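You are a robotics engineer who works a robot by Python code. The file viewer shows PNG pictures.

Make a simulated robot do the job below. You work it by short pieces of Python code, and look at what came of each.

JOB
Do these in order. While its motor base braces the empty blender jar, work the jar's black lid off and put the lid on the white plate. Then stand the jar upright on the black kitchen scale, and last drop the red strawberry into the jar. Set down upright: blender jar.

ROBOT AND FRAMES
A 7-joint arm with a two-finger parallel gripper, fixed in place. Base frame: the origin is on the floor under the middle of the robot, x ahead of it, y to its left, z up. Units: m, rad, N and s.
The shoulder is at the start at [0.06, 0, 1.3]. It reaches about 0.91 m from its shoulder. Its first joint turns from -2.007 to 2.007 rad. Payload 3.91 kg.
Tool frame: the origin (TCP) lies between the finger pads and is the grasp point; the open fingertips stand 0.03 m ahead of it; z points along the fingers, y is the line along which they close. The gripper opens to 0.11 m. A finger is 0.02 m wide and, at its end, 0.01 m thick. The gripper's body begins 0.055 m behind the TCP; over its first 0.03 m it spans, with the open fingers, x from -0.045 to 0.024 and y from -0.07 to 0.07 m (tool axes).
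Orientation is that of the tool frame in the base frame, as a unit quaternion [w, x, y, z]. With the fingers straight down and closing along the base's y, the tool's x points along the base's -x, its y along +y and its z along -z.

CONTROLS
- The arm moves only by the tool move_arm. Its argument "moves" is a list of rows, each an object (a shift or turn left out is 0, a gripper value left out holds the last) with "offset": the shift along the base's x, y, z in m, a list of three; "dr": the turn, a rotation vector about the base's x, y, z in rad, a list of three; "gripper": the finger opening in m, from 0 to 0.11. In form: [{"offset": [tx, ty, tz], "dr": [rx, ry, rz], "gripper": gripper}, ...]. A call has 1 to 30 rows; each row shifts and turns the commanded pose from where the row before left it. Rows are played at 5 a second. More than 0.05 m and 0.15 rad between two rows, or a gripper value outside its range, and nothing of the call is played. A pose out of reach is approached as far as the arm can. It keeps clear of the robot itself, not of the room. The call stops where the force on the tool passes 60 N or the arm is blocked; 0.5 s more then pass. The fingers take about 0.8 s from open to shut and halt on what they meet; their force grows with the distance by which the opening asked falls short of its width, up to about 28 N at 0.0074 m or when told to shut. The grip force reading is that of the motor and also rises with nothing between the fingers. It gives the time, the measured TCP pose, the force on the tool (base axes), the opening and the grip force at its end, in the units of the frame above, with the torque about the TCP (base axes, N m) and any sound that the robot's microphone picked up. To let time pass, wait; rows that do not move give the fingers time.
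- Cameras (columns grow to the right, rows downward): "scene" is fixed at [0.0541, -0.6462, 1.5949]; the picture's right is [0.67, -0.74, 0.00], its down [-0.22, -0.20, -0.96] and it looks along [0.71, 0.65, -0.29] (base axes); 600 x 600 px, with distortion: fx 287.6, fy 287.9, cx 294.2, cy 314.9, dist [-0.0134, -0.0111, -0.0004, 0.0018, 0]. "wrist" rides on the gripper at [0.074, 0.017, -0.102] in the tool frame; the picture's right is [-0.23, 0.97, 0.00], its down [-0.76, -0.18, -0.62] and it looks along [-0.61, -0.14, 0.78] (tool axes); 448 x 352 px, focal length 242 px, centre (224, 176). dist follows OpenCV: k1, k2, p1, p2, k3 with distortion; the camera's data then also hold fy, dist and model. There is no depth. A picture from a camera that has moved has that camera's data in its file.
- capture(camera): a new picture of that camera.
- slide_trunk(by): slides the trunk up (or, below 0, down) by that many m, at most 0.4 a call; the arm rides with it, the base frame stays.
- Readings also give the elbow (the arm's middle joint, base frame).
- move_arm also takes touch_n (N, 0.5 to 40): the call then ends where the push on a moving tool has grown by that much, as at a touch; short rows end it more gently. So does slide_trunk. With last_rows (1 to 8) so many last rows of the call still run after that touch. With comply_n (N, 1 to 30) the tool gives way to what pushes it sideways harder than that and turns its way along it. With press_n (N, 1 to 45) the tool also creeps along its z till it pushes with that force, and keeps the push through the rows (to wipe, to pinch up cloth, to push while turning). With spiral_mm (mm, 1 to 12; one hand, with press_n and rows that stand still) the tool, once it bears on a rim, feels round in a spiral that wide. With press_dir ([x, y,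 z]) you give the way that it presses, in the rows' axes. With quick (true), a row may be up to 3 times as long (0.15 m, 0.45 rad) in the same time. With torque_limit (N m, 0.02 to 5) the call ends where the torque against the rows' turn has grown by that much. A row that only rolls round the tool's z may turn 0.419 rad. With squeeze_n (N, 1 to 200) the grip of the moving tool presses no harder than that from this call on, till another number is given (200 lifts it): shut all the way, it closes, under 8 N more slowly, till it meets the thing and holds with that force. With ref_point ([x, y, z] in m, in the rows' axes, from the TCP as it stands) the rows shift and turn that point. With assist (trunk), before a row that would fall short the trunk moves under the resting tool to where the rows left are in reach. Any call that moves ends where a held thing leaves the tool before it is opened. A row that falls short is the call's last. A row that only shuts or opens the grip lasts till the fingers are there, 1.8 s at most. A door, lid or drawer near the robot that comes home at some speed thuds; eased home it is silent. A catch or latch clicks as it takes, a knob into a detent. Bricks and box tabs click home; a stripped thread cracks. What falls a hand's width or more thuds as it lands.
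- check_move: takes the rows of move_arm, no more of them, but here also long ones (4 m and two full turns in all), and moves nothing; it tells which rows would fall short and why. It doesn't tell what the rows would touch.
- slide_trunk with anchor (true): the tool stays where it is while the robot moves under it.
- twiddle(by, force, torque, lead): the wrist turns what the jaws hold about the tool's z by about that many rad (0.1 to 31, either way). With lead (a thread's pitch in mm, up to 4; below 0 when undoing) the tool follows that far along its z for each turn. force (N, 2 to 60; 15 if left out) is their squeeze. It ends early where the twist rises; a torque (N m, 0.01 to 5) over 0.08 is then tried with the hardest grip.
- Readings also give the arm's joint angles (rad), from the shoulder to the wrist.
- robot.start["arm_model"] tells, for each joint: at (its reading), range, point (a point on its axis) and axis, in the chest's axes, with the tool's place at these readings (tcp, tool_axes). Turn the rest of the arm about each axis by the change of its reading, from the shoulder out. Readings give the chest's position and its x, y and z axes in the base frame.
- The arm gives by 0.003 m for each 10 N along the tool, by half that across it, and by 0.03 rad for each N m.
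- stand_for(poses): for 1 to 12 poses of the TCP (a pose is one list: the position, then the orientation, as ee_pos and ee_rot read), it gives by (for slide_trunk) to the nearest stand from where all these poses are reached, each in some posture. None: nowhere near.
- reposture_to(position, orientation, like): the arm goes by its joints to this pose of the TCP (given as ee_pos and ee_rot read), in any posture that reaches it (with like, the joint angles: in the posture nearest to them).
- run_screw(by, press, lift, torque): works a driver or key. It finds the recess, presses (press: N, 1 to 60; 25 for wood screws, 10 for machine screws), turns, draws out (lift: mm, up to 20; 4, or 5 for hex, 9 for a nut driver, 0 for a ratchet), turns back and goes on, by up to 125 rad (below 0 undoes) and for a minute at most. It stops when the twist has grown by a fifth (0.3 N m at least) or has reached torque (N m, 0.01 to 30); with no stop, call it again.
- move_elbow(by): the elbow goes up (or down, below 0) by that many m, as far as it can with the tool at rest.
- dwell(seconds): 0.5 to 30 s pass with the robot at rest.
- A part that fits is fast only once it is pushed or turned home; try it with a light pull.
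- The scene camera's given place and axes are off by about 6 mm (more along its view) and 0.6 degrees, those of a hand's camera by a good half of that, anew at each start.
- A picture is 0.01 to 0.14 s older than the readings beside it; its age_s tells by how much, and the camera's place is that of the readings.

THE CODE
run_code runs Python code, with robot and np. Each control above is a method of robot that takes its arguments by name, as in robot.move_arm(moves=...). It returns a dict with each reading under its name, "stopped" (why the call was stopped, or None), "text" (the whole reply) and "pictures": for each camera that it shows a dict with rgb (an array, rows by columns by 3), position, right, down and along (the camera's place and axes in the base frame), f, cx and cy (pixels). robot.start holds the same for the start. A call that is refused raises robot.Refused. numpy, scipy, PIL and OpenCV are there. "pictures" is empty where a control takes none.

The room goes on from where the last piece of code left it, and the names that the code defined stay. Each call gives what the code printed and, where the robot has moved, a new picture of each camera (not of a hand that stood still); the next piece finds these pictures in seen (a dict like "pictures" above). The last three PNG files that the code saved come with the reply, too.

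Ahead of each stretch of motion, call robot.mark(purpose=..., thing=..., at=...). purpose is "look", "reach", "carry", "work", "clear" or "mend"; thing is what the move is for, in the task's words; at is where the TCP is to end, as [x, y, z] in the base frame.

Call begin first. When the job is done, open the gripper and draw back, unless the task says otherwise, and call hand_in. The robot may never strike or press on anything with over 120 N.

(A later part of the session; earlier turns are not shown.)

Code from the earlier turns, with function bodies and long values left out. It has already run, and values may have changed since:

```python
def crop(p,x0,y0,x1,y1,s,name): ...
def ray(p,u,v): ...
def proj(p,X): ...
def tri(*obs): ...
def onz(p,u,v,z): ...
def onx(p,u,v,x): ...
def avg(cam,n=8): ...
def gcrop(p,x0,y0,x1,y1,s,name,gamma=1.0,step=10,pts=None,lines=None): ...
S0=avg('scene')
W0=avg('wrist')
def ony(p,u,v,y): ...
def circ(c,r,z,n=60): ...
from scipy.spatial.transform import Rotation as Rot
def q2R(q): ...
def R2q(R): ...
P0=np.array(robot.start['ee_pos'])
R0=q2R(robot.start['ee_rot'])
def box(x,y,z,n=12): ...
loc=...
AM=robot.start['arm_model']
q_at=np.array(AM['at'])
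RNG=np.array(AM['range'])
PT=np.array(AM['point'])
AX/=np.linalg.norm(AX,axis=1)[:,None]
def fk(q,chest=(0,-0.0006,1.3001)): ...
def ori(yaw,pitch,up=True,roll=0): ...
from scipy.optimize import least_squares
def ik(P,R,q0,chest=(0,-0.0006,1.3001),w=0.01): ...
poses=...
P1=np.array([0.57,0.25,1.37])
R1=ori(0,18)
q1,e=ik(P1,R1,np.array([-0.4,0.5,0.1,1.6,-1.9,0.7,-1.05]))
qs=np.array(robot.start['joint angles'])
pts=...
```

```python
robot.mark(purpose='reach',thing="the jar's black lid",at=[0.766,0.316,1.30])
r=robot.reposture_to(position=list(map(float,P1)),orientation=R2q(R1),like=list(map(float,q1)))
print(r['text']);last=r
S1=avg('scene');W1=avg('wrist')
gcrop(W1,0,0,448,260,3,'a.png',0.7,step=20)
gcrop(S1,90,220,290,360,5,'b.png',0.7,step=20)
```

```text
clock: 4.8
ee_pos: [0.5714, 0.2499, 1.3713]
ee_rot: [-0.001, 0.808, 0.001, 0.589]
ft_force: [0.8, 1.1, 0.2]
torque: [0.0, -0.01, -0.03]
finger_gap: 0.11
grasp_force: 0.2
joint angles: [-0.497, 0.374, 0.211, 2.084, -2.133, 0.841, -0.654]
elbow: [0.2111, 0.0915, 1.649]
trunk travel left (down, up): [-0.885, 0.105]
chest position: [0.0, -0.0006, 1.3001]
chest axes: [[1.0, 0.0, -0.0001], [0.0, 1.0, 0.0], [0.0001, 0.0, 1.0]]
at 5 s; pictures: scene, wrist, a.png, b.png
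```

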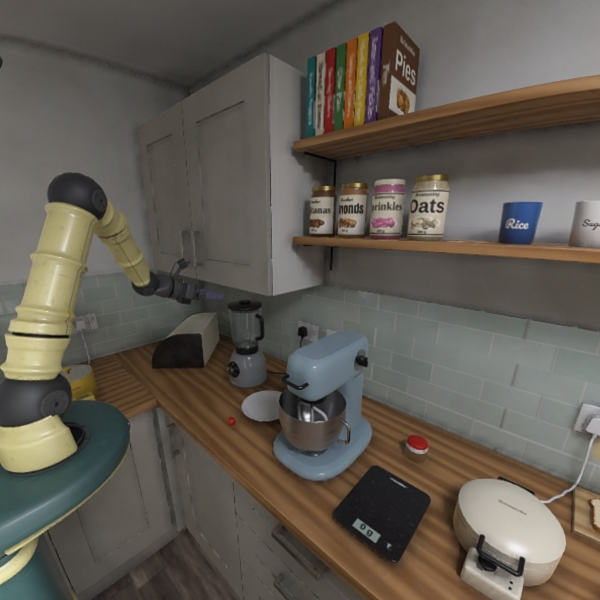

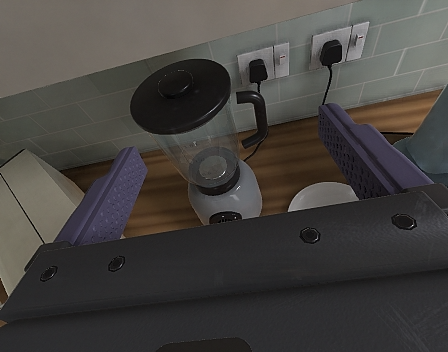

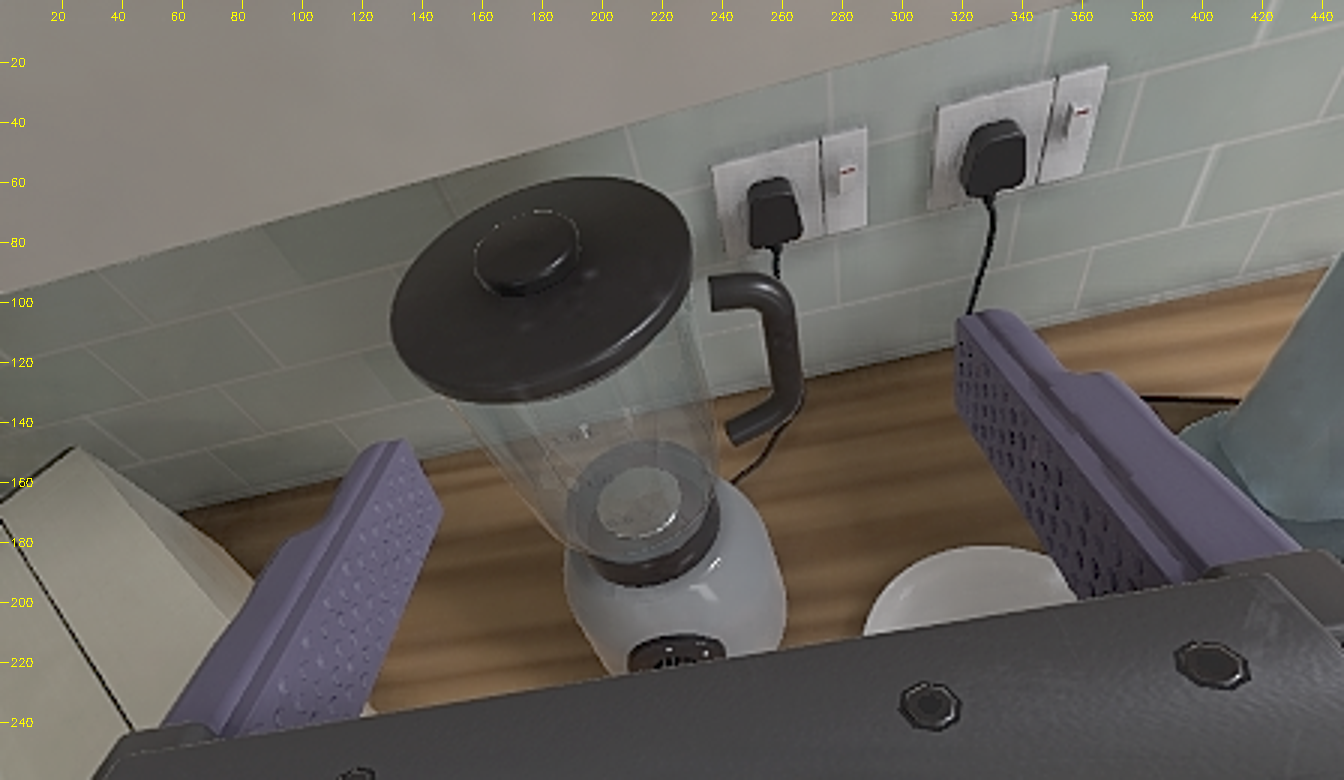

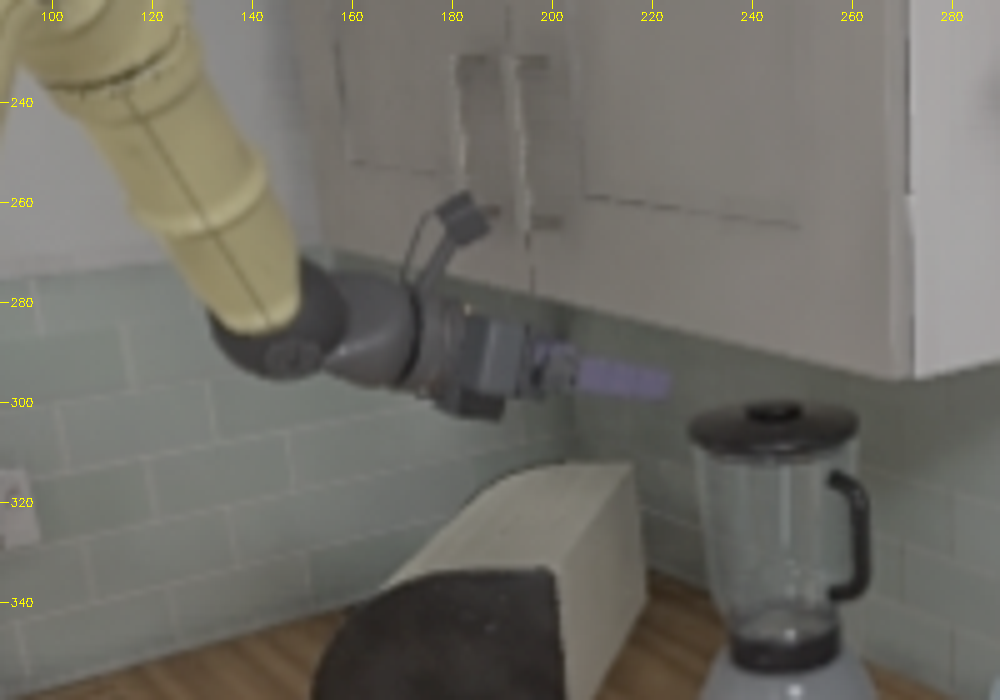

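```python
def pose(r): return np.array(r['ee_pos']),q2R(r['ee_rot'])
P,R=pose(last)
tips=np.array([[sx*.01,sy*.055,.03] for sx in(1,-1) for sy in (1,-1)])
tp=proj(W1,P+tips@R.T);print(tp)
gcrop(W1,120,50,280,205,6,'a.png',0.6,pts=tp)
gcrop(W1,305,92,355,152,14,'b.png',0.6,pts=tp,step=5)
gcrop(W1,110,135,160,185,14,'c.png',0.6,pts=tp,step=5)
print('knob top',tri((S0,244.3,301),(W1,175,82)))
print('handle top root',tri((S0,256,315),(W1,236,97)))
print('handle bot root',tri((S0,256,338.3),(W1,242.5,144)))
print('floor',tri((S0,246.5,345),(W0,415.5,150),(W1,212.5,167)))
for uv in [(0,97),(200,43),(340,5)]: print(onx(W1,*uv,0.735),onz(W1,*uv,1.36))
```

```text
[[315.032 100.778]
 [134.829 140.316]
 [315.08  131.789]
 [148.242 165.435]]
knob top (array([0.792, 0.321, 1.288]), [0.0035, 0.0035])
handle top root (array([0.79 , 0.245, 1.242]), [0.0031, 0.0031])
handle bot root (array([0.79 , 0.252, 1.137]), [0.003, 0.003])
floor (array([0.79 , 0.322, 1.085]), [0.0035, 0.0011, 0.0035])
[0.735 0.497 1.353] [0.722 0.482 1.36 ]
[0.735 0.266 1.353] [0.722 0.264 1.36 ]
[0.735 0.136 1.354] [0.722 0.141 1.36 ]
at 5 s; pictures: a.png, b.png, c.png
```

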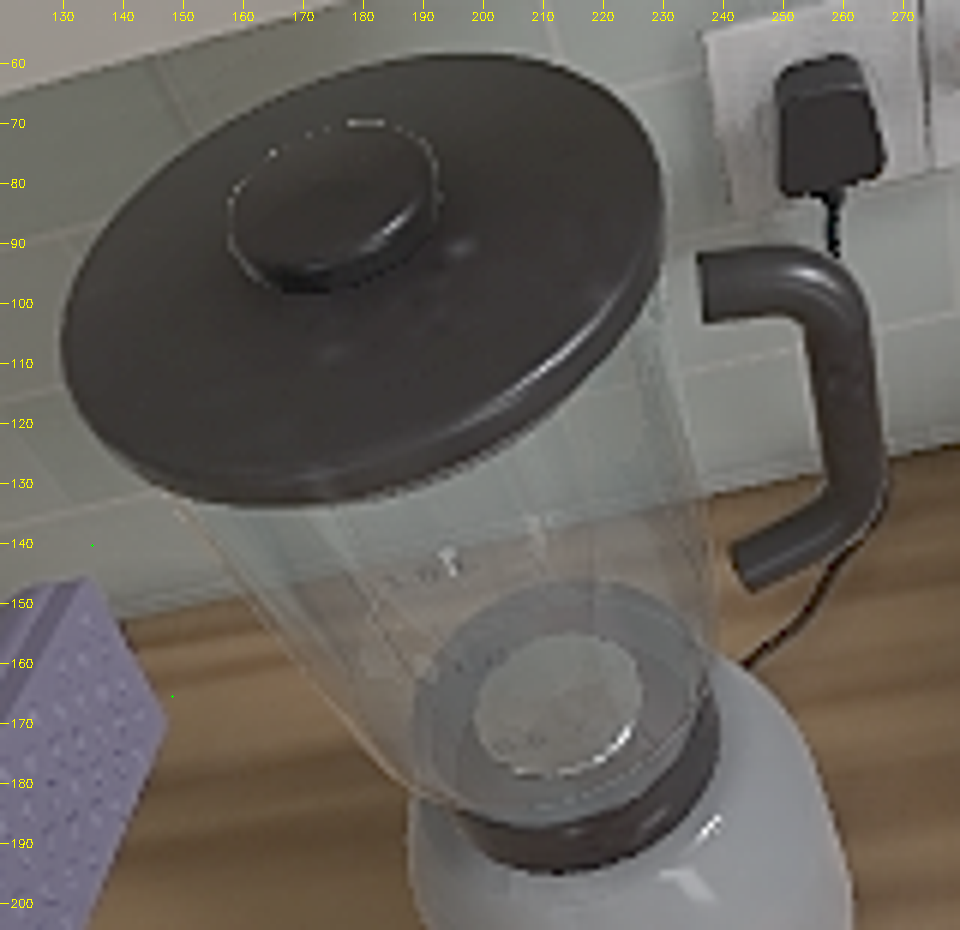

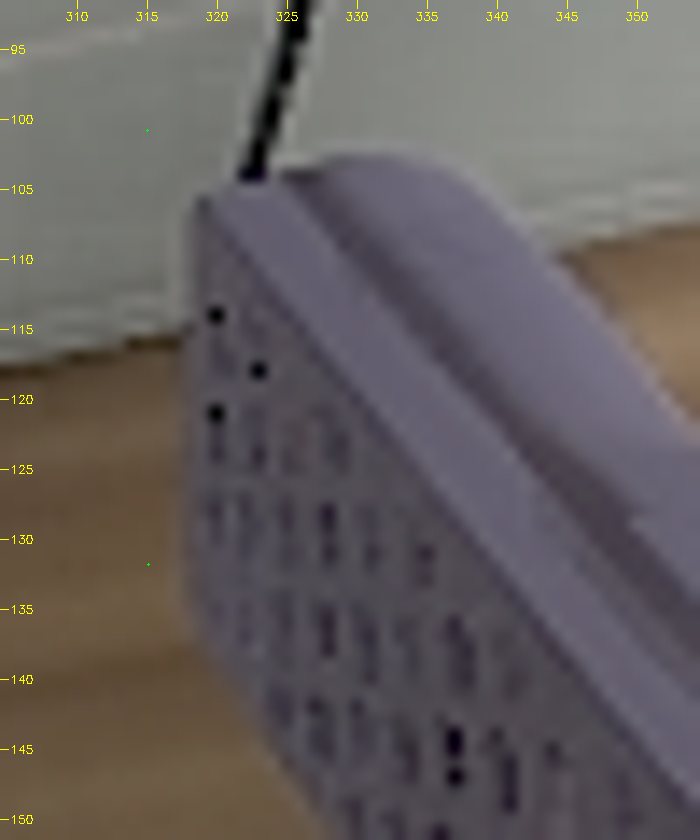

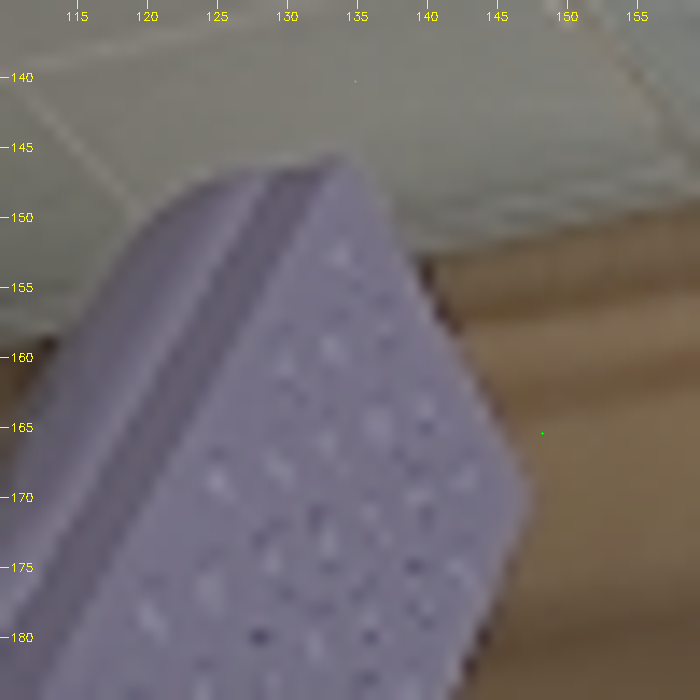

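```python
from scipy.spatial.transform import Slerp
def rows_to(wps,P,R,step=0.035,ang=0.11,grip=None):
    rows=[]
    for wp in wps:
        P2=np.array(wp[0],float);R2=R if wp[1] is None else wp[1]
        st=wp[2] if len(wp)>2 else step
        rv=Rot.from_matrix(R2@R.T).as_rotvec()
        n=max(1,int(np.ceil(max(np.linalg.norm(P2-P)/st,np.linalg.norm(rv)/ang))))
        rows+=[{'offset':[float(x) for x in (P2-P)/n],'dr':[float(x) for x in rv/n]} for i in range(n)]
        P,R=P2,R2
    if grip is not None: rows[0]['gripper']=grip
    return rows
def brief(r):
    P,R=pose(r);z=R[:,2]
    print('stop',r['stopped'],'P',P.round(4).tolist(),'yaw %.1f pitch %.1f roll %.1f'%(np.degrees(np.arctan2(z[1],z[0])),np.degrees(-np.arcsin(z[2])),np.degrees(np.arcsin(R[2,1]))),'F',r['ft_force'],'T',r['torque'],'gap',r['finger_gap'],r['grasp_force'],'q',r['joint angles'],[l for l in r['text'].split('\n') if 'sound' in l or 'heard' in l])
def go(wps,step=0.035,ang=0.11,grip=None,check=False,**kw):
    global last
    rows=rows_to(wps,*pose(last),step,ang,grip)
    if check: print(len(rows),robot.check_move(moves=rows)['text']);return
    last=robot.move_arm(moves=rows,**kw);brief(last);return last
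views={'W0':(W0,P0,R0),'W1':(W1,*pose(last))}
go([([0.675,0.321,1.315],ori(0,18))],grip=0.075)
S2=avg('scene');W2=avg('wrist');views['W2']=(W2,*pose(last))
P,R=pose(last)
tips=np.array([[sx*.01,sy*last['finger_gap']/2,.03] for sx in(1,-1) for sy in (1,-1)])
tp=proj(W2,P+tips@R.T);print(tp)
gcrop(W2,0,0,448,260,3,'a.png',0.7,step=20)
gcrop(W2,120,50,330,220,6,'b.png',0.55,pts=tp)
gcrop(S2,170,260,280,330,10,'c.png',0.6,pts=proj(S2,P+tips@R.T))
```

```text
stop None P [0.6729, 0.3198, 1.3139] yaw -0.3 pitch 18.0 roll 0.1 F [-0.9, -1.0, 0.1] T [0.03, -0.03, 0.04] gap 0.075 0.1 q [-0.536, 0.712, 0.18, 1.655, -2.089, 0.805, -0.778] []
[[283.988 109.64 ]
 [161.654 135.892]
 [286.477 139.364]
 [173.152 161.664]]
at 6 s; pictures: scene, wrist, a.png, b.png, c.png
```

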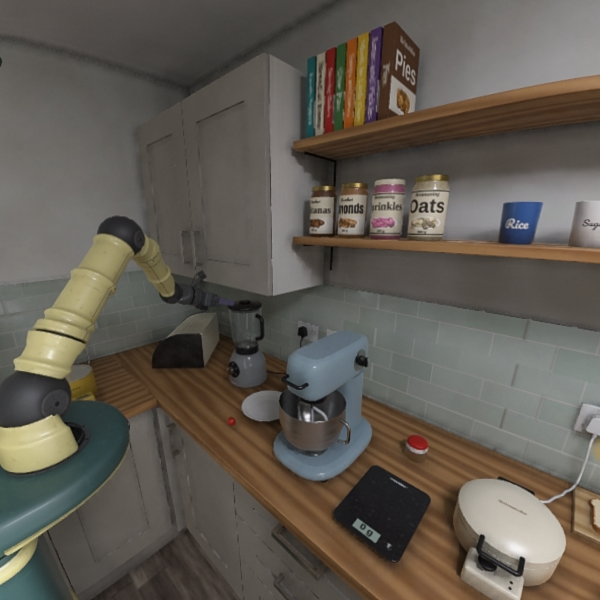

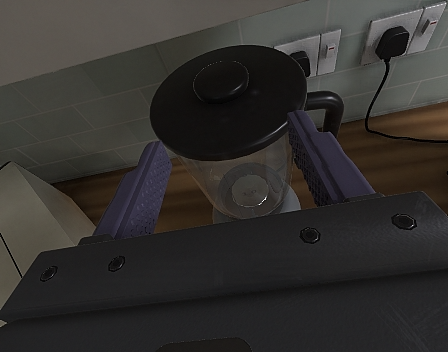

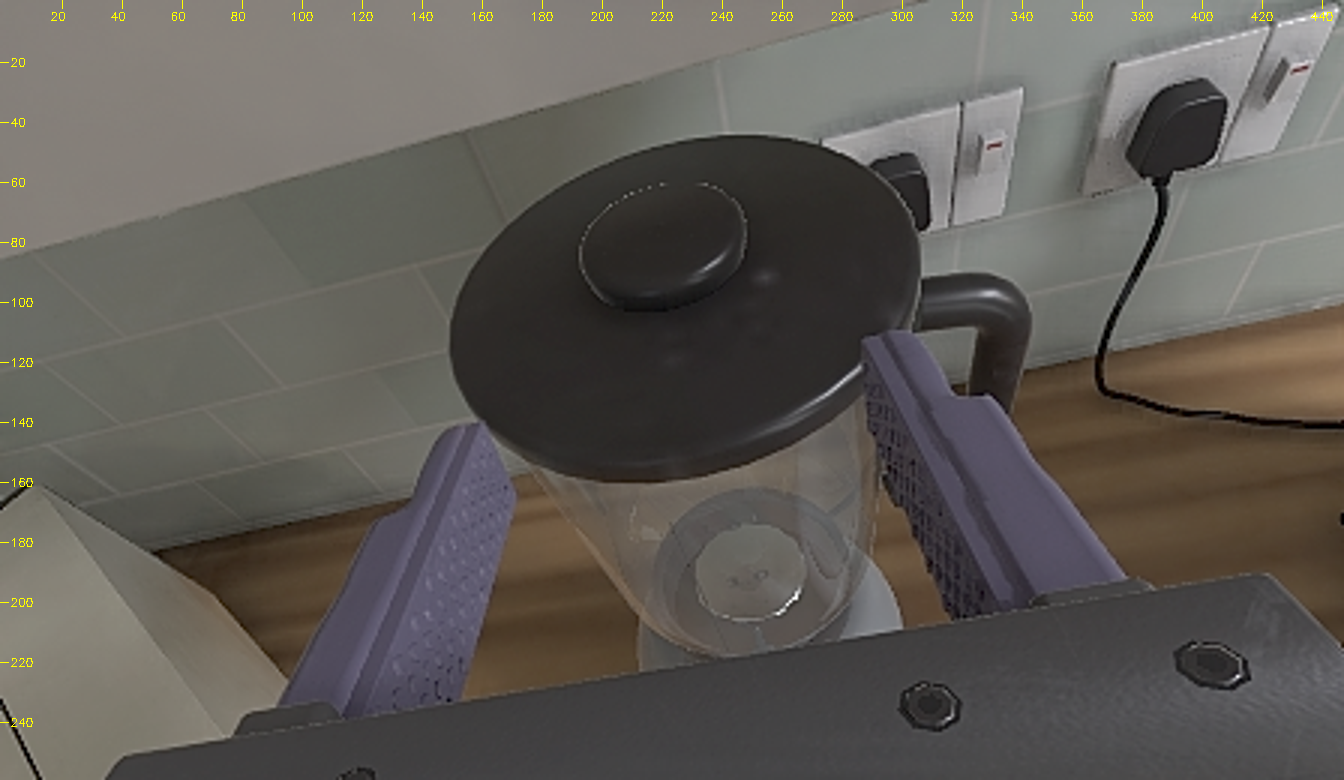

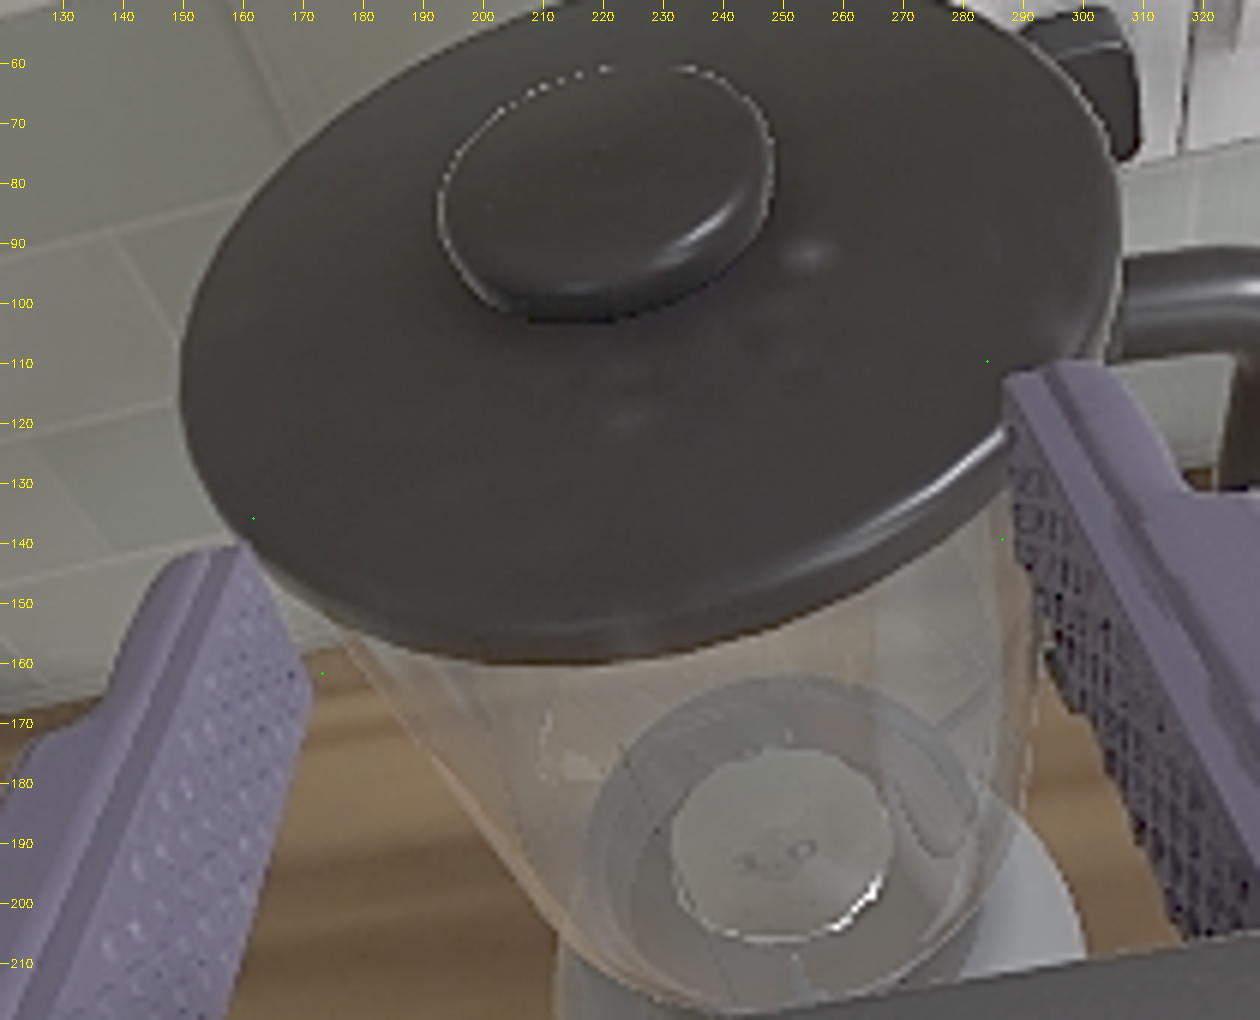

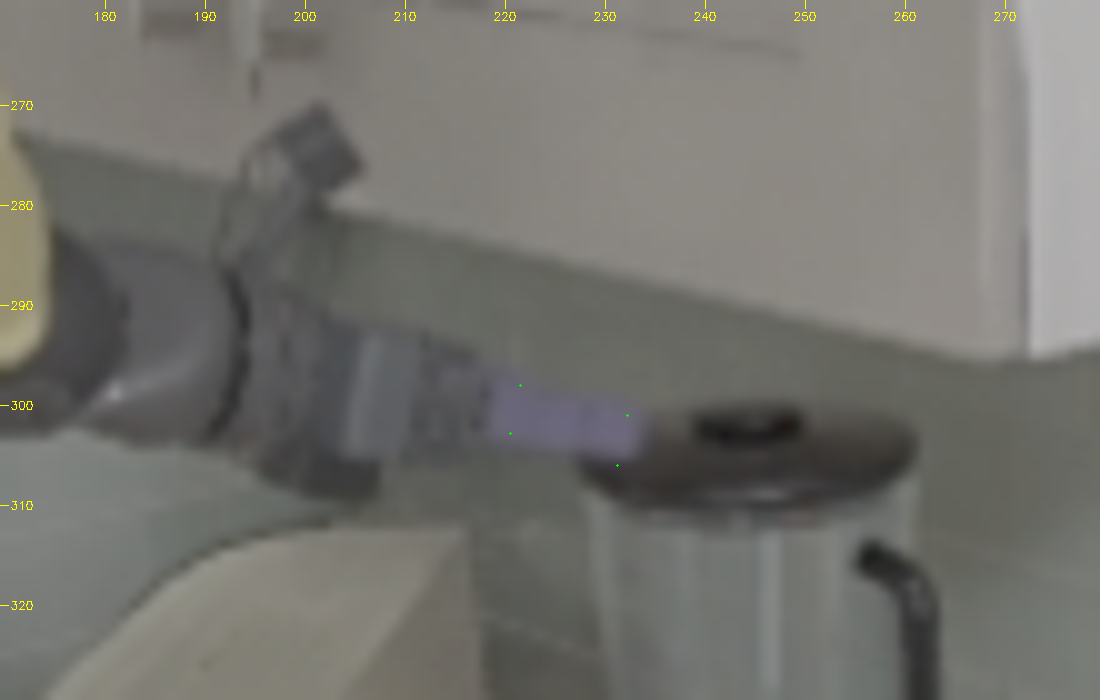

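```python
from scipy.ndimage import map_coordinates,gaussian_filter
def edges(p,uv,cen,rad=5,sign=1,thr=3):
    g=gaussian_filter(p['rgb'].astype(float).mean(2),0.5);out=[]
    for a in uv:
        n=a-cen;n/=np.linalg.norm(n);t=np.arange(-rad,rad,0.1)
        v=map_coordinates(g,[a[1]+t*n[1],a[0]+t*n[0]],order=3);d=sign*np.gradient(v,t);i=d.argmax()
        if d[i]>thr and 2<i<len(t)-3: out.append(a+t[i]*n)
    return np.array(out)
def poly(pts,n=3):
    pts=np.array(pts,float);return np.vstack([np.linspace(a,b,n,endpoint=False) for a,b in zip(pts[:-1],pts[1:])])
far1=edges(W1,poly([(130,104),(136,89),(150,75),(170,64),(195,58.5),(215,61),(226,69)]),np.array([180.,95]),3)
near1=edges(W1,poly([(145,129.5),(155,133),(170,134),(190,129.5),(210,118.5),(222,107)]),np.array([180.,95]),3)
far2=edges(W2,poly([(149.7,112),(152.8,97.8),(167.8,77),(191.2,59.8),(215,49),(245,44.5),(270,47.5)]),np.array([228.,100]),3)
near2=edges(W2,poly([(178,153.5),(195,159),(215,160),(245,155.5),(265,147),(283,134.5)]),np.array([228.,100]),3)
nearS=edges(S0,poly([(230,308.5),(236,310.3),(243,310.5),(251,310),(258,308)],2),np.array([244.,295]),2)
kfar1=np.array([(157.7,85),(159,81),(165,75),(171,72),(180,70),(186,71),(190,73.5),(192,77)])
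knear1=np.array([(165,96.7),(171,98.3),(178,97.5),(185,94),(190,89.5)])
kfar2=np.array([(192.8,82),(196,75),(203,68),(210,64),(220,61),(234,61),(240,63),(245,67.5),(248,75)])
knear2=np.array([(203,100.8),(210,103.2),(218,103.5),(228,101.3),(238,96),(244,90)])
pts3={'berry':[('S',231.3,421),('W0',335,74)],'d1':[('S',351.5,524.5),('W0',177,100.3)],'d2':[('S',357,517.5),('W0',179.3,107)],'d3':[('S',375,543),('W0',159.8,104.3)],'d4':[('S',380.5,535),('W0',162.5,111.5)],
'logo':[('S',397.5,482.3),('W0',186,147.7)],'red':[('S',417,441.5),('W0',198.5,181.5)],'mh1':[('S',287,375.5),('W0',266.5,139)],'mh2':[('S',306.5,384),('W0',240,144.5)],
'floor':[('S',246.5,345),('W0',415.5,150),('W1',212.5,167),('W2',249.8,190)],'ht':[('S',255.8,315),('W1',236,97.3)],'hb':[('S',255.8,338.3),('W1',242.7,144)],
'sw1':[('W1',281.7,56.3),('W2',330.7,47.7)],'sw2':[('W1',360,36.8),('W2',432.3,22.7)],'so1':[('W1',311.7,34.5),('W2',370.3,20),('S',297.5,319.5)],'so2':[('W1',288,41.3),('W2',340.3,28)],
'bb':[('W1',24.5,148.3),('W2',9.5,160.5)]}
fing=[([.01,-.055,.03],None)]
fobs=[(0.11,[(318.7,105.3),(134.2,145.3),(318.2,136.5),(147.7,170)]),(0.075,[(286.7,112.5),(160.5,140),(289,143.5),(171.8,165.5)])]
def cam_fix(p,d,R=None):
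    q=dict(p);R=np.eye(3) if R is None else R
    dR=Rot.from_rotvec(R@d[3:]).as_matrix();q['position']=np.array(p['position'])+R@d[:3]
    for k in('right','down','along'):q[k]=dR@np.array(p[k])
    return q
def cams(x):
    c={'S':cam_fix(S0,x[:6])}
    for k,(p,P,R) in views.items(): c[k]=cam_fix(p,x[6:12],R)
    return c
def cres(p,uv,c,r,z):
    pr=proj(p,circ(c,r,z,180));cen=pr.mean(0);out=[]
    for a in uv:
        i=np.linalg.norm(pr-a,axis=1).argmin();t=pr[(i+1)%180]-pr[i-1];n=np.array([t[1],-t[0]]);n/=np.linalg.norm(n)
        if n@(pr[i]-cen)<0:n=-n
        out.append(n@(a-pr[i]))
    return np.array(out)
c0=cams(np.zeros(12))
X0=np.concatenate([tri(*[(c0[k],u,v) for k,u,v in o])[0] for o in pts3.values()])
cupobs=[('W1',0,97),('W1',200,43),('W1',340,5),('W2',0,85),('W2',160,41),('W2',300,2.5),('S',210,281.8),('S',240,289.2),('S',263,294.8)]
def res(x):
    c=cams(x);r=[x[:3]/.006,x[3:6]/.008,x[6:9]/.003,x[9:12]/.005]
    cx,cy,rl,zt,zb,rk,zk,zkb,xc,zcup,tipz,gy=x[12:24];C=(cx,cy)
    for X,o in zip(x[24:].reshape(-1,3),pts3.values()):
        for k,u,v in o: r.append((proj(c[k],X)[0]-(u,v))/.6)
    for k,uv,rr,z in [('W1',far1,rl,zt),('W2',far2,rl,zt),('W1',near1,rl,zb),('W2',near2,rl,zb),('S',nearS,rl,zb),('W1',kfar1,rk,zk),('W2',kfar2,rk,zk),('W1',knear1,rk,zkb),('W2',knear2,rk,zkb),('S',np.array([(227,305.7),(261.3,304.3)]),rl,zt)]:
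        r.append(cres(c[k],uv,C,rr,z)/.7)
    for (g,uv),k in zip(fobs,('W1','W2')):
        _,P,R=views[k];t=np.array([[sx*.01,sy*(g/2+gy),tipz] for sx in(1,-1) for sy in (1,-1)])
        r.append(((proj(c[k],P+t@R.T)-uv)/1.).ravel())
    r.append([(tipz-.03)/.0007,gy/.0005])
    r.append(((proj(c['S'],P0+np.array([[.01,.055,.03],[-.01,.055,.03],[.01,-.055,.03]])@R0.T)-[(179.5,216.5),(191.5,216.5),(217.3,214.5)])/.7).ravel())
    _,P,R=views['W2'];r.append(((proj(c['S'],P+np.array([[.01,.0475,.03],[-.01,.0475,.03]])@R.T)-[(234.2,300.9),(233.3,305.7)])/.5).ravel())
    for k,u,v in cupobs:
        o,d=ray(c[k],u,v);n=np.cross(d,[0,1,0]);n/=np.linalg.norm(n);r.append([n@(np.array([xc,0,zcup])-o)/(.002 if k=='S' else .001)])
    fl=x[24:].reshape(-1,3)[list(pts3).index('floor')];r.append((fl[:2]-C)/.0005)
    return np.concatenate(r)
x0=np.r_[np.zeros(12),.79,.321,.072,1.275,1.268,.024,1.287,1.278,.735,1.355,.03,0,X0]
s=least_squares(res,x0,x_scale=0.01,loss='soft_l1');xs=s.x
sd=np.sqrt(np.diag(np.linalg.inv(s.jac.T@s.jac)))
np.set_printoptions(precision=4)
print(xs[:12]);print(xs[12:24]);print(sd[12:24]);print(np.sqrt(np.mean(s.fun**2)),np.abs(s.fun).max())
print(dict(zip(pts3,xs[24:].reshape(-1,3).round(4).tolist())))
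```

```text
[ 0.0033  0.0012 -0.0007 -0.0028  0.0008  0.0033  0.0008 -0.0009  0.0024 -0.0056  0.0019  0.0031]
[0.7911 0.3213 0.0725 1.275  1.264  0.0245 1.2886 1.281  0.7349 1.3556 0.0294 0.0005]
[0.0015 0.0004 0.0006 0.0014 0.0014 0.0005 0.0014 0.0014 0.0129 0.0059 0.0009 0.0005]
1.6318361602424374 20.18407135056966
{'berry': [0.5505, 0.1196, 0.9192], 'd1': [0.5139, -0.4087, 0.9237], 'd2': [0.5383, -0.409, 0.9233], 'd3': [0.5124, -0.4708, 0.9243], 'd4': [0.5384, -0.4714, 0.9231], 'logo': [0.7002, -0.4388, 0.9257], 'red': [0.8496, -0.4306, 0.9616], 'mh1': [0.5713, -0.1456, 1.1967], 'mh2': [0.5724, -0.2149, 1.1968], 'floor': [0.791, 0.3214, 1.0847], 'ht': [0.7892, 0.2453, 1.2413], 'hb': [0.7904, 0.252, 1.136], 'sw1': [1.021, 0.1336, 1.1397], 'sw2': [1.0236, -0.037, 1.1373], 'so1': [0.9463, 0.1146, 1.2151], 'so2': [1.0338, 0.1166, 1.1634], 'bb': [0.9713, 0.8419, 1.0935]}
at 6 s; pictures: none, as the robot has not moved
```

```python
pts3['so1']=pts3['so1'][:2]
s=least_squares(res,xs,x_scale=0.01,loss='soft_l1');xs=s.x
print(xs[:12]);print(xs[12:24]);print(np.sqrt(np.mean(s.fun**2)),np.abs(s.fun).max())
print(dict(zip(pts3,xs[24:].reshape(-1,3).round(4).tolist())))
def fixS(p): return cam_fix(p,xs[:6])
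def fixW(p,r=None): return cam_fix(p,xs[6:12],pose(r or last)[1])
cx,cy=xs[12:14];zt=xs[15]
if abs(cx-.791)<.004 and abs(zt-1.275)<.004:
    robot.mark(purpose='reach',thing="the jar's black lid",at=[float(cx-.018),float(cy),1.299])
    go([([0.745,cy,zt+.033],ori(0,18),0.025),([cx-.018,cy,zt+.028],None,0.012)])
    S3=avg('scene');W3=avg('wrist');views['W3']=(W3,*pose(last))
    gcrop(W3,0,0,448,260,3,'a.png',0.6,step=20)
    gcrop(S3,200,265,280,330,12,'c.png',0.6)
```

```text
[ 0.0046  0.0033 -0.0003 -0.003   0.0019  0.0033  0.0008 -0.0009  0.0024 -0.0061  0.0023  0.003 ]
[0.7909 0.3212 0.0724 1.2752 1.2642 0.0244 1.2888 1.2811 0.7366 1.3549 0.0295 0.0005]
0.46035211488122485 2.0800365754008356
{'berry': [0.5495, 0.1193, 0.9209], 'd1': [0.5127, -0.4076, 0.926], 'd2': [0.537, -0.4079, 0.9257], 'd3': [0.5112, -0.4695, 0.9267], 'd4': [0.5371, -0.4701, 0.9255], 'logo': [0.6984, -0.4376, 0.9279], 'red': [0.8474, -0.4294, 0.9634], 'mh1': [0.5702, -0.1455, 1.198], 'mh2': [0.5712, -0.2146, 1.1982], 'floor': [0.7909, 0.3213, 1.0852], 'ht': [0.7886, 0.2452, 1.2419], 'hb': [0.7899, 0.2519, 1.1367], 'sw1': [1.0213, 0.1333, 1.1397], 'sw2': [1.0238, -0.0373, 1.1374], 'so1': [1.0424, 0.0624, 1.1594], 'so2': [1.0341, 0.1163, 1.1635], 'bb': [0.9709, 0.8406, 1.0941]}
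stop None P [0.7741, 0.324, 1.3013] yaw -0.2 pitch 18.1 roll 0.0 F [0.6, -0.9, -1.1] T [-0.01, 0.02, 0.0] gap 0.075 0.1 q [-0.473, 0.922, 0.164, 1.244, -1.986, 0.649, -1.014] []
at 9 s; pictures: scene, wrist, a.png, c.png
```

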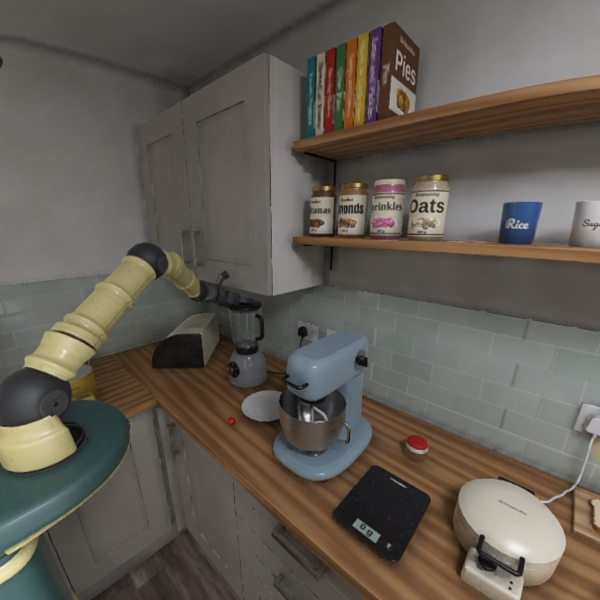

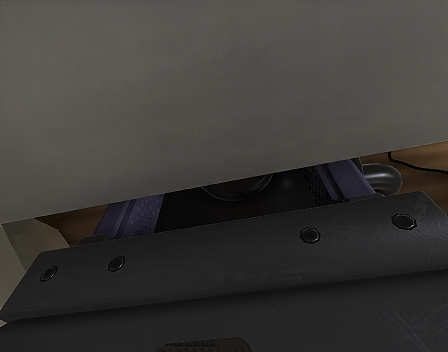

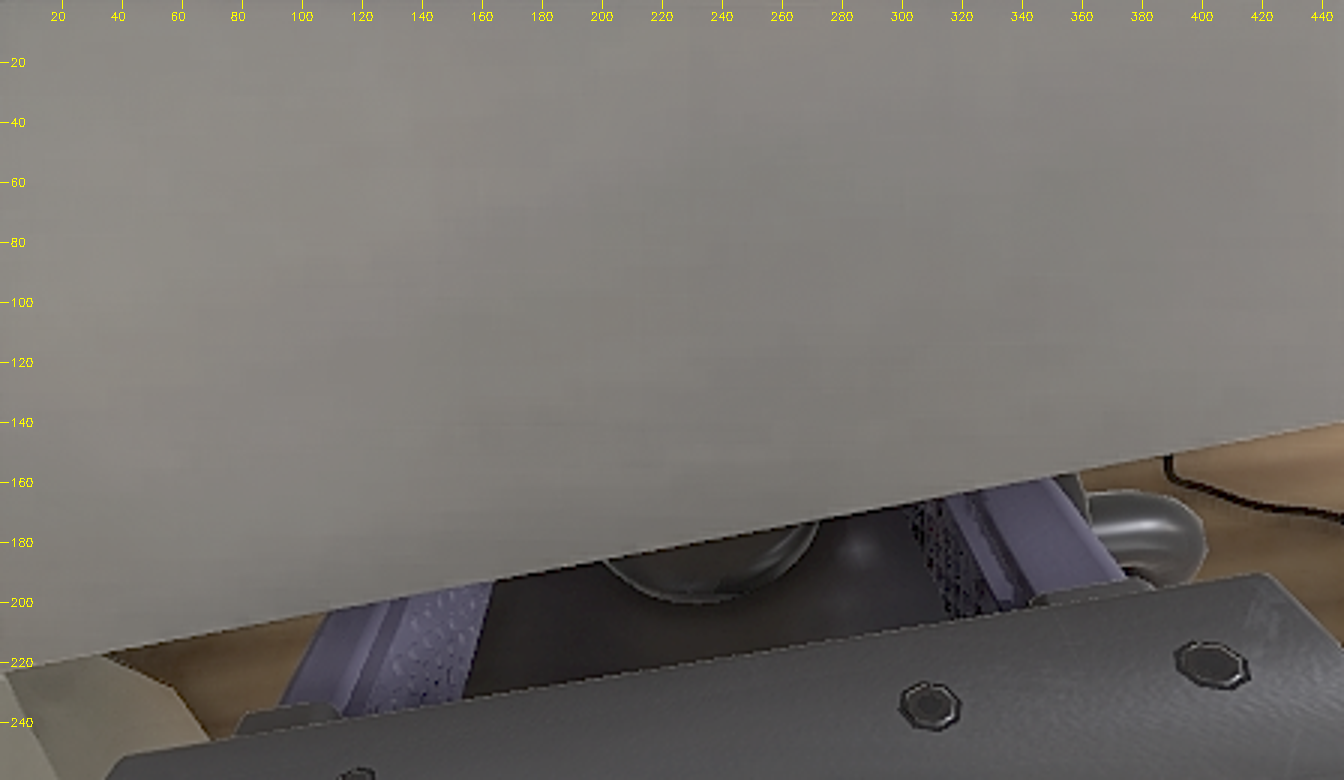

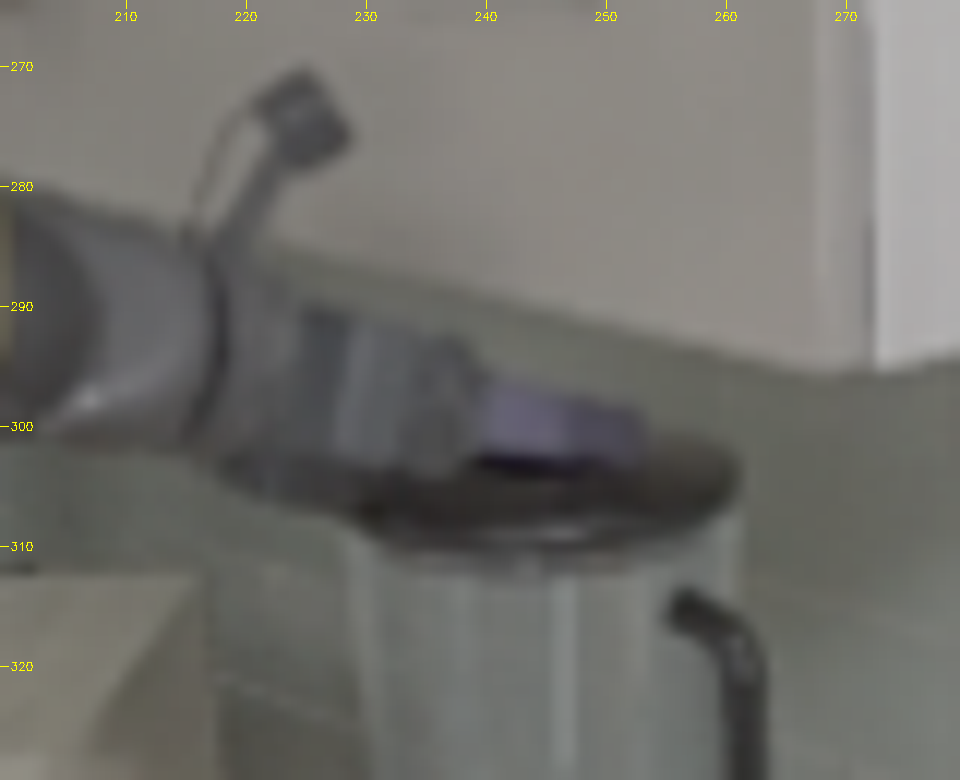

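```python
cupobs+=[('W3',0,223),('W3',110,202.3),('W3',300,167.3),('W3',447,140)]
s=least_squares(res,xs,x_scale=0.01,loss='soft_l1');xs=s.x
print(xs[12:24]);print(np.sqrt(np.mean(s.fun**2)),np.abs(s.fun).max())
P,R=pose(last)
for n,l in {'body top':[.024,0,-.055],'bump':[-.045,0,-.07],'cam':[.084,.017,-.097],'tip low':[-.01,0,.0295]}.items():print(n,P+R@l)
C=xs[12:14]
gcrop(W3,150,150,330,250,7,'a.png',0.5,pts=np.vstack([proj(fixW(W3),circ(C,.0244,z)) for z in (1.2811,1.2888)]))
r=robot.dwell(seconds=0.5);brief(r)
```

```text
[0.791  0.3212 0.0724 1.2751 1.2642 0.0244 1.2887 1.2811 0.7301 1.3578 0.0295 0.0005]
0.45829508550762765 2.093052388829579
body top [0.7293 0.3241 1.3412]
bump [0.6936 0.3242 1.2802]
cam [0.7079 0.3072 1.4113]
tip low [0.799  0.3239 1.2826]
stop None P [0.7737, 0.3241, 1.3017] yaw -0.3 pitch 18.0 roll 0.1 F [-0.2, 0.2, -0.3] T [-0.01, 0.01, 0.02] gap 0.075 0.0 q [-0.473, 0.922, 0.164, 1.244, -1.986, 0.649, -1.014] []
at 9 s; pictures: scene, wrist, a.png
```

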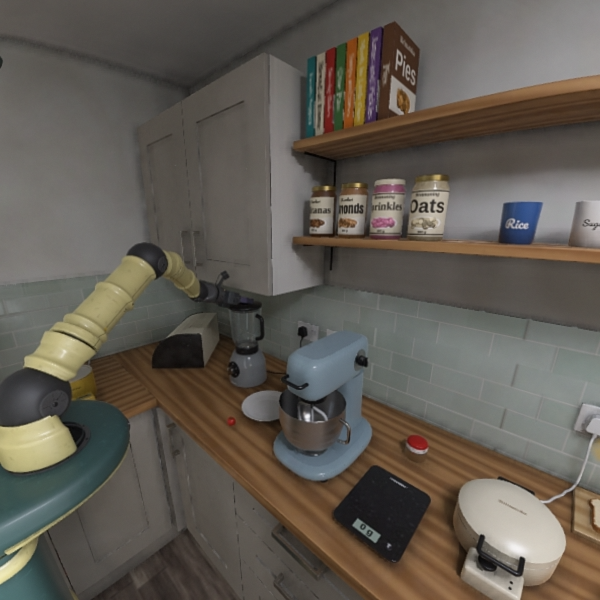

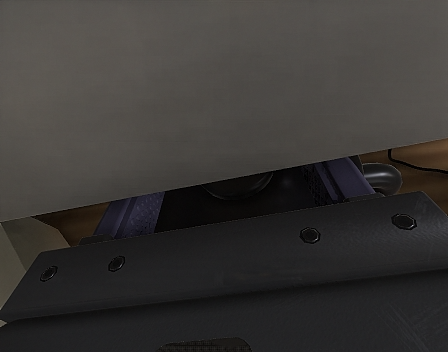

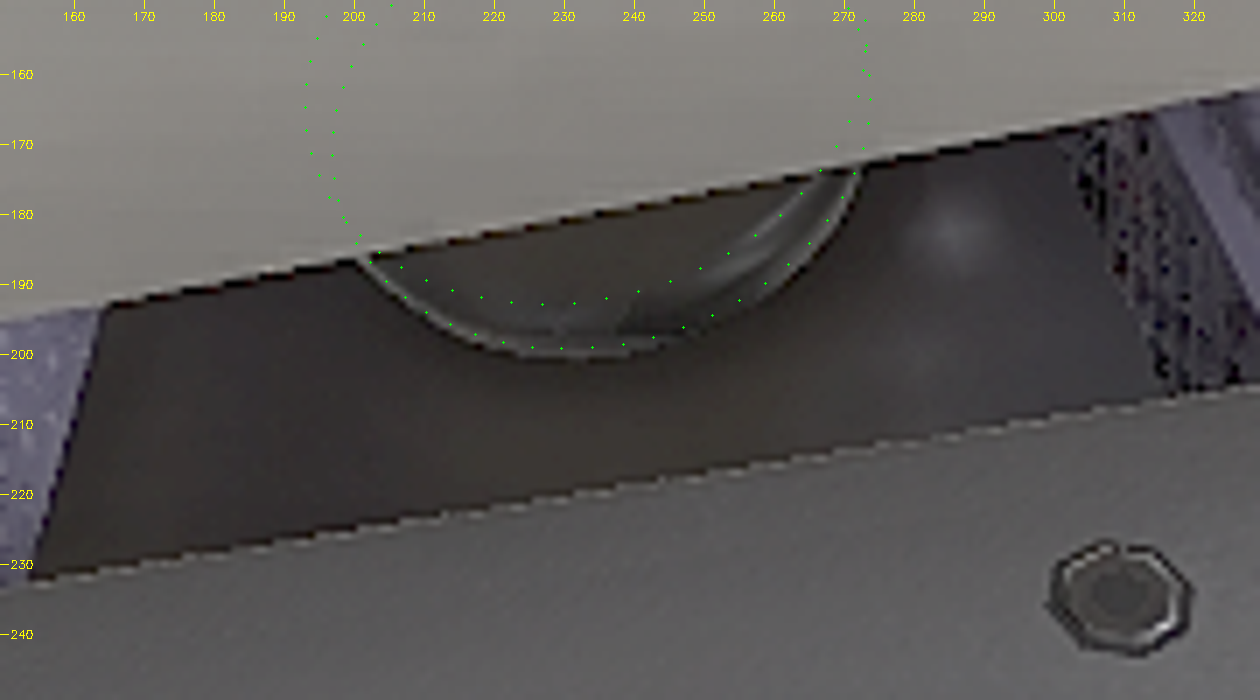

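```python
go([([0.7703,0.3212,1.2955],ori(0,16))],step=0.003,touch_n=3)
P,R=pose(last)
for n,l in {'body top':[.024,0,-.055],'bump':[-.045,0,-.07],'cam':[.084,.017,-.097],'tip low':[-.01,0,.0295]}.items():print(n,P+R@l)
print(last['text'])
```

```text
stop None P [0.769, 0.3207, 1.298] yaw 0.4 pitch 16.3 roll -0.1 F [0.0, -0.2, 0.4] T [0.0, 0.01, 0.0] gap 0.075 0.1 q [-0.473, 0.918, 0.157, 1.292, -2.086, 0.675, -0.906] []
body top [0.7229 0.3203 1.3364]
bump [0.6892 0.3202 1.2744]
cam [0.6995 0.303  1.4058]
tip low [0.7945 0.3209 1.2801]
clock: 10.1
ee_pos: [0.769, 0.3207, 1.298]
ee_rot: [-0.003, 0.8, 0.002, 0.6]
ft_force: [0.0, -0.2, 0.4]
torque: [0.0, 0.01, 0.0]
finger_gap: 0.075
grasp_force: 0.1
joint angles: [-0.473, 0.918, 0.157, 1.292, -2.086, 0.675, -0.906]
elbow: [0.3524, 0.1562, 1.5072]
joints allow a turn about the tool's z of: [4.712, -3.665]
trunk travel left (down, up): [-0.885, 0.105]
chest position: [0.0002, -0.0005, 1.3006]
chest axes: [[1.0, -0.0001, -0.0004], [0.0001, 1.0, 0.0], [0.0004, 0.0, 1.0]]
at 10 s; pictures: scene, wrist
```

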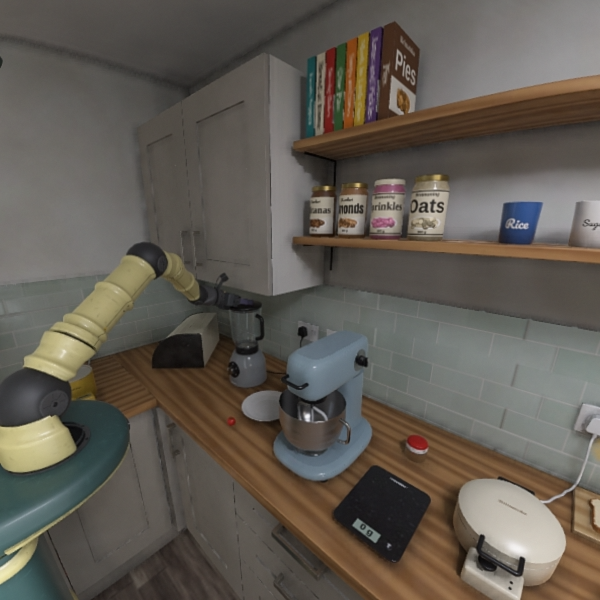

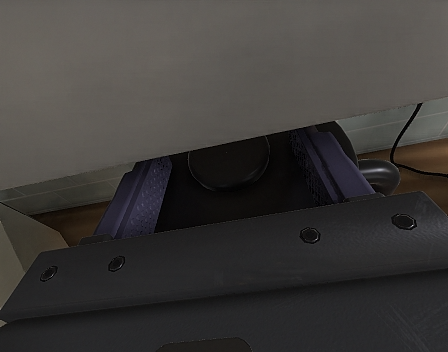

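```python
def mv(rows,**kw):
    global last
    last=robot.move_arm(moves=rows,**kw);brief(last);return last
mv([{'offset':[0.001,0.0002,-0.0015]}]*2,touch_n=2.5)
mv([{'gripper':0.0},{},{},{}])
P,R=pose(last);print('tip low',P+R@[-.01,0,.0295])
Pg,Rg=P,R
S4=avg('scene');W4=avg('wrist')
gcrop(W4,100,100,420,260,4,'a.png',0.5,step=20)
gcrop(S4,200,265,280,395,8,'c.png',0.6)
```

```text
stop None P [0.7705, 0.3203, 1.2955] yaw 0.2 pitch 16.1 roll -0.0 F [0.2, 0.3, 2.2] T [-0.03, -0.07, 0.05] gap 0.075 0.0 q [-0.473, 0.925, 0.155, 1.285, -2.091, 0.674, -0.904] []
stop None P [0.7708, 0.3205, 1.2953] yaw 0.4 pitch 15.8 roll 0.0 F [0.8, 0.2, 2.6] T [-0.01, 0.0, -0.03] gap 0.0509 27.6 q [-0.473, 0.927, 0.154, 1.286, -2.1, 0.679, -0.897] []
tip low [0.7964 0.3207 1.2776]
at 12 s; pictures: scene, wrist, a.png, c.png
```

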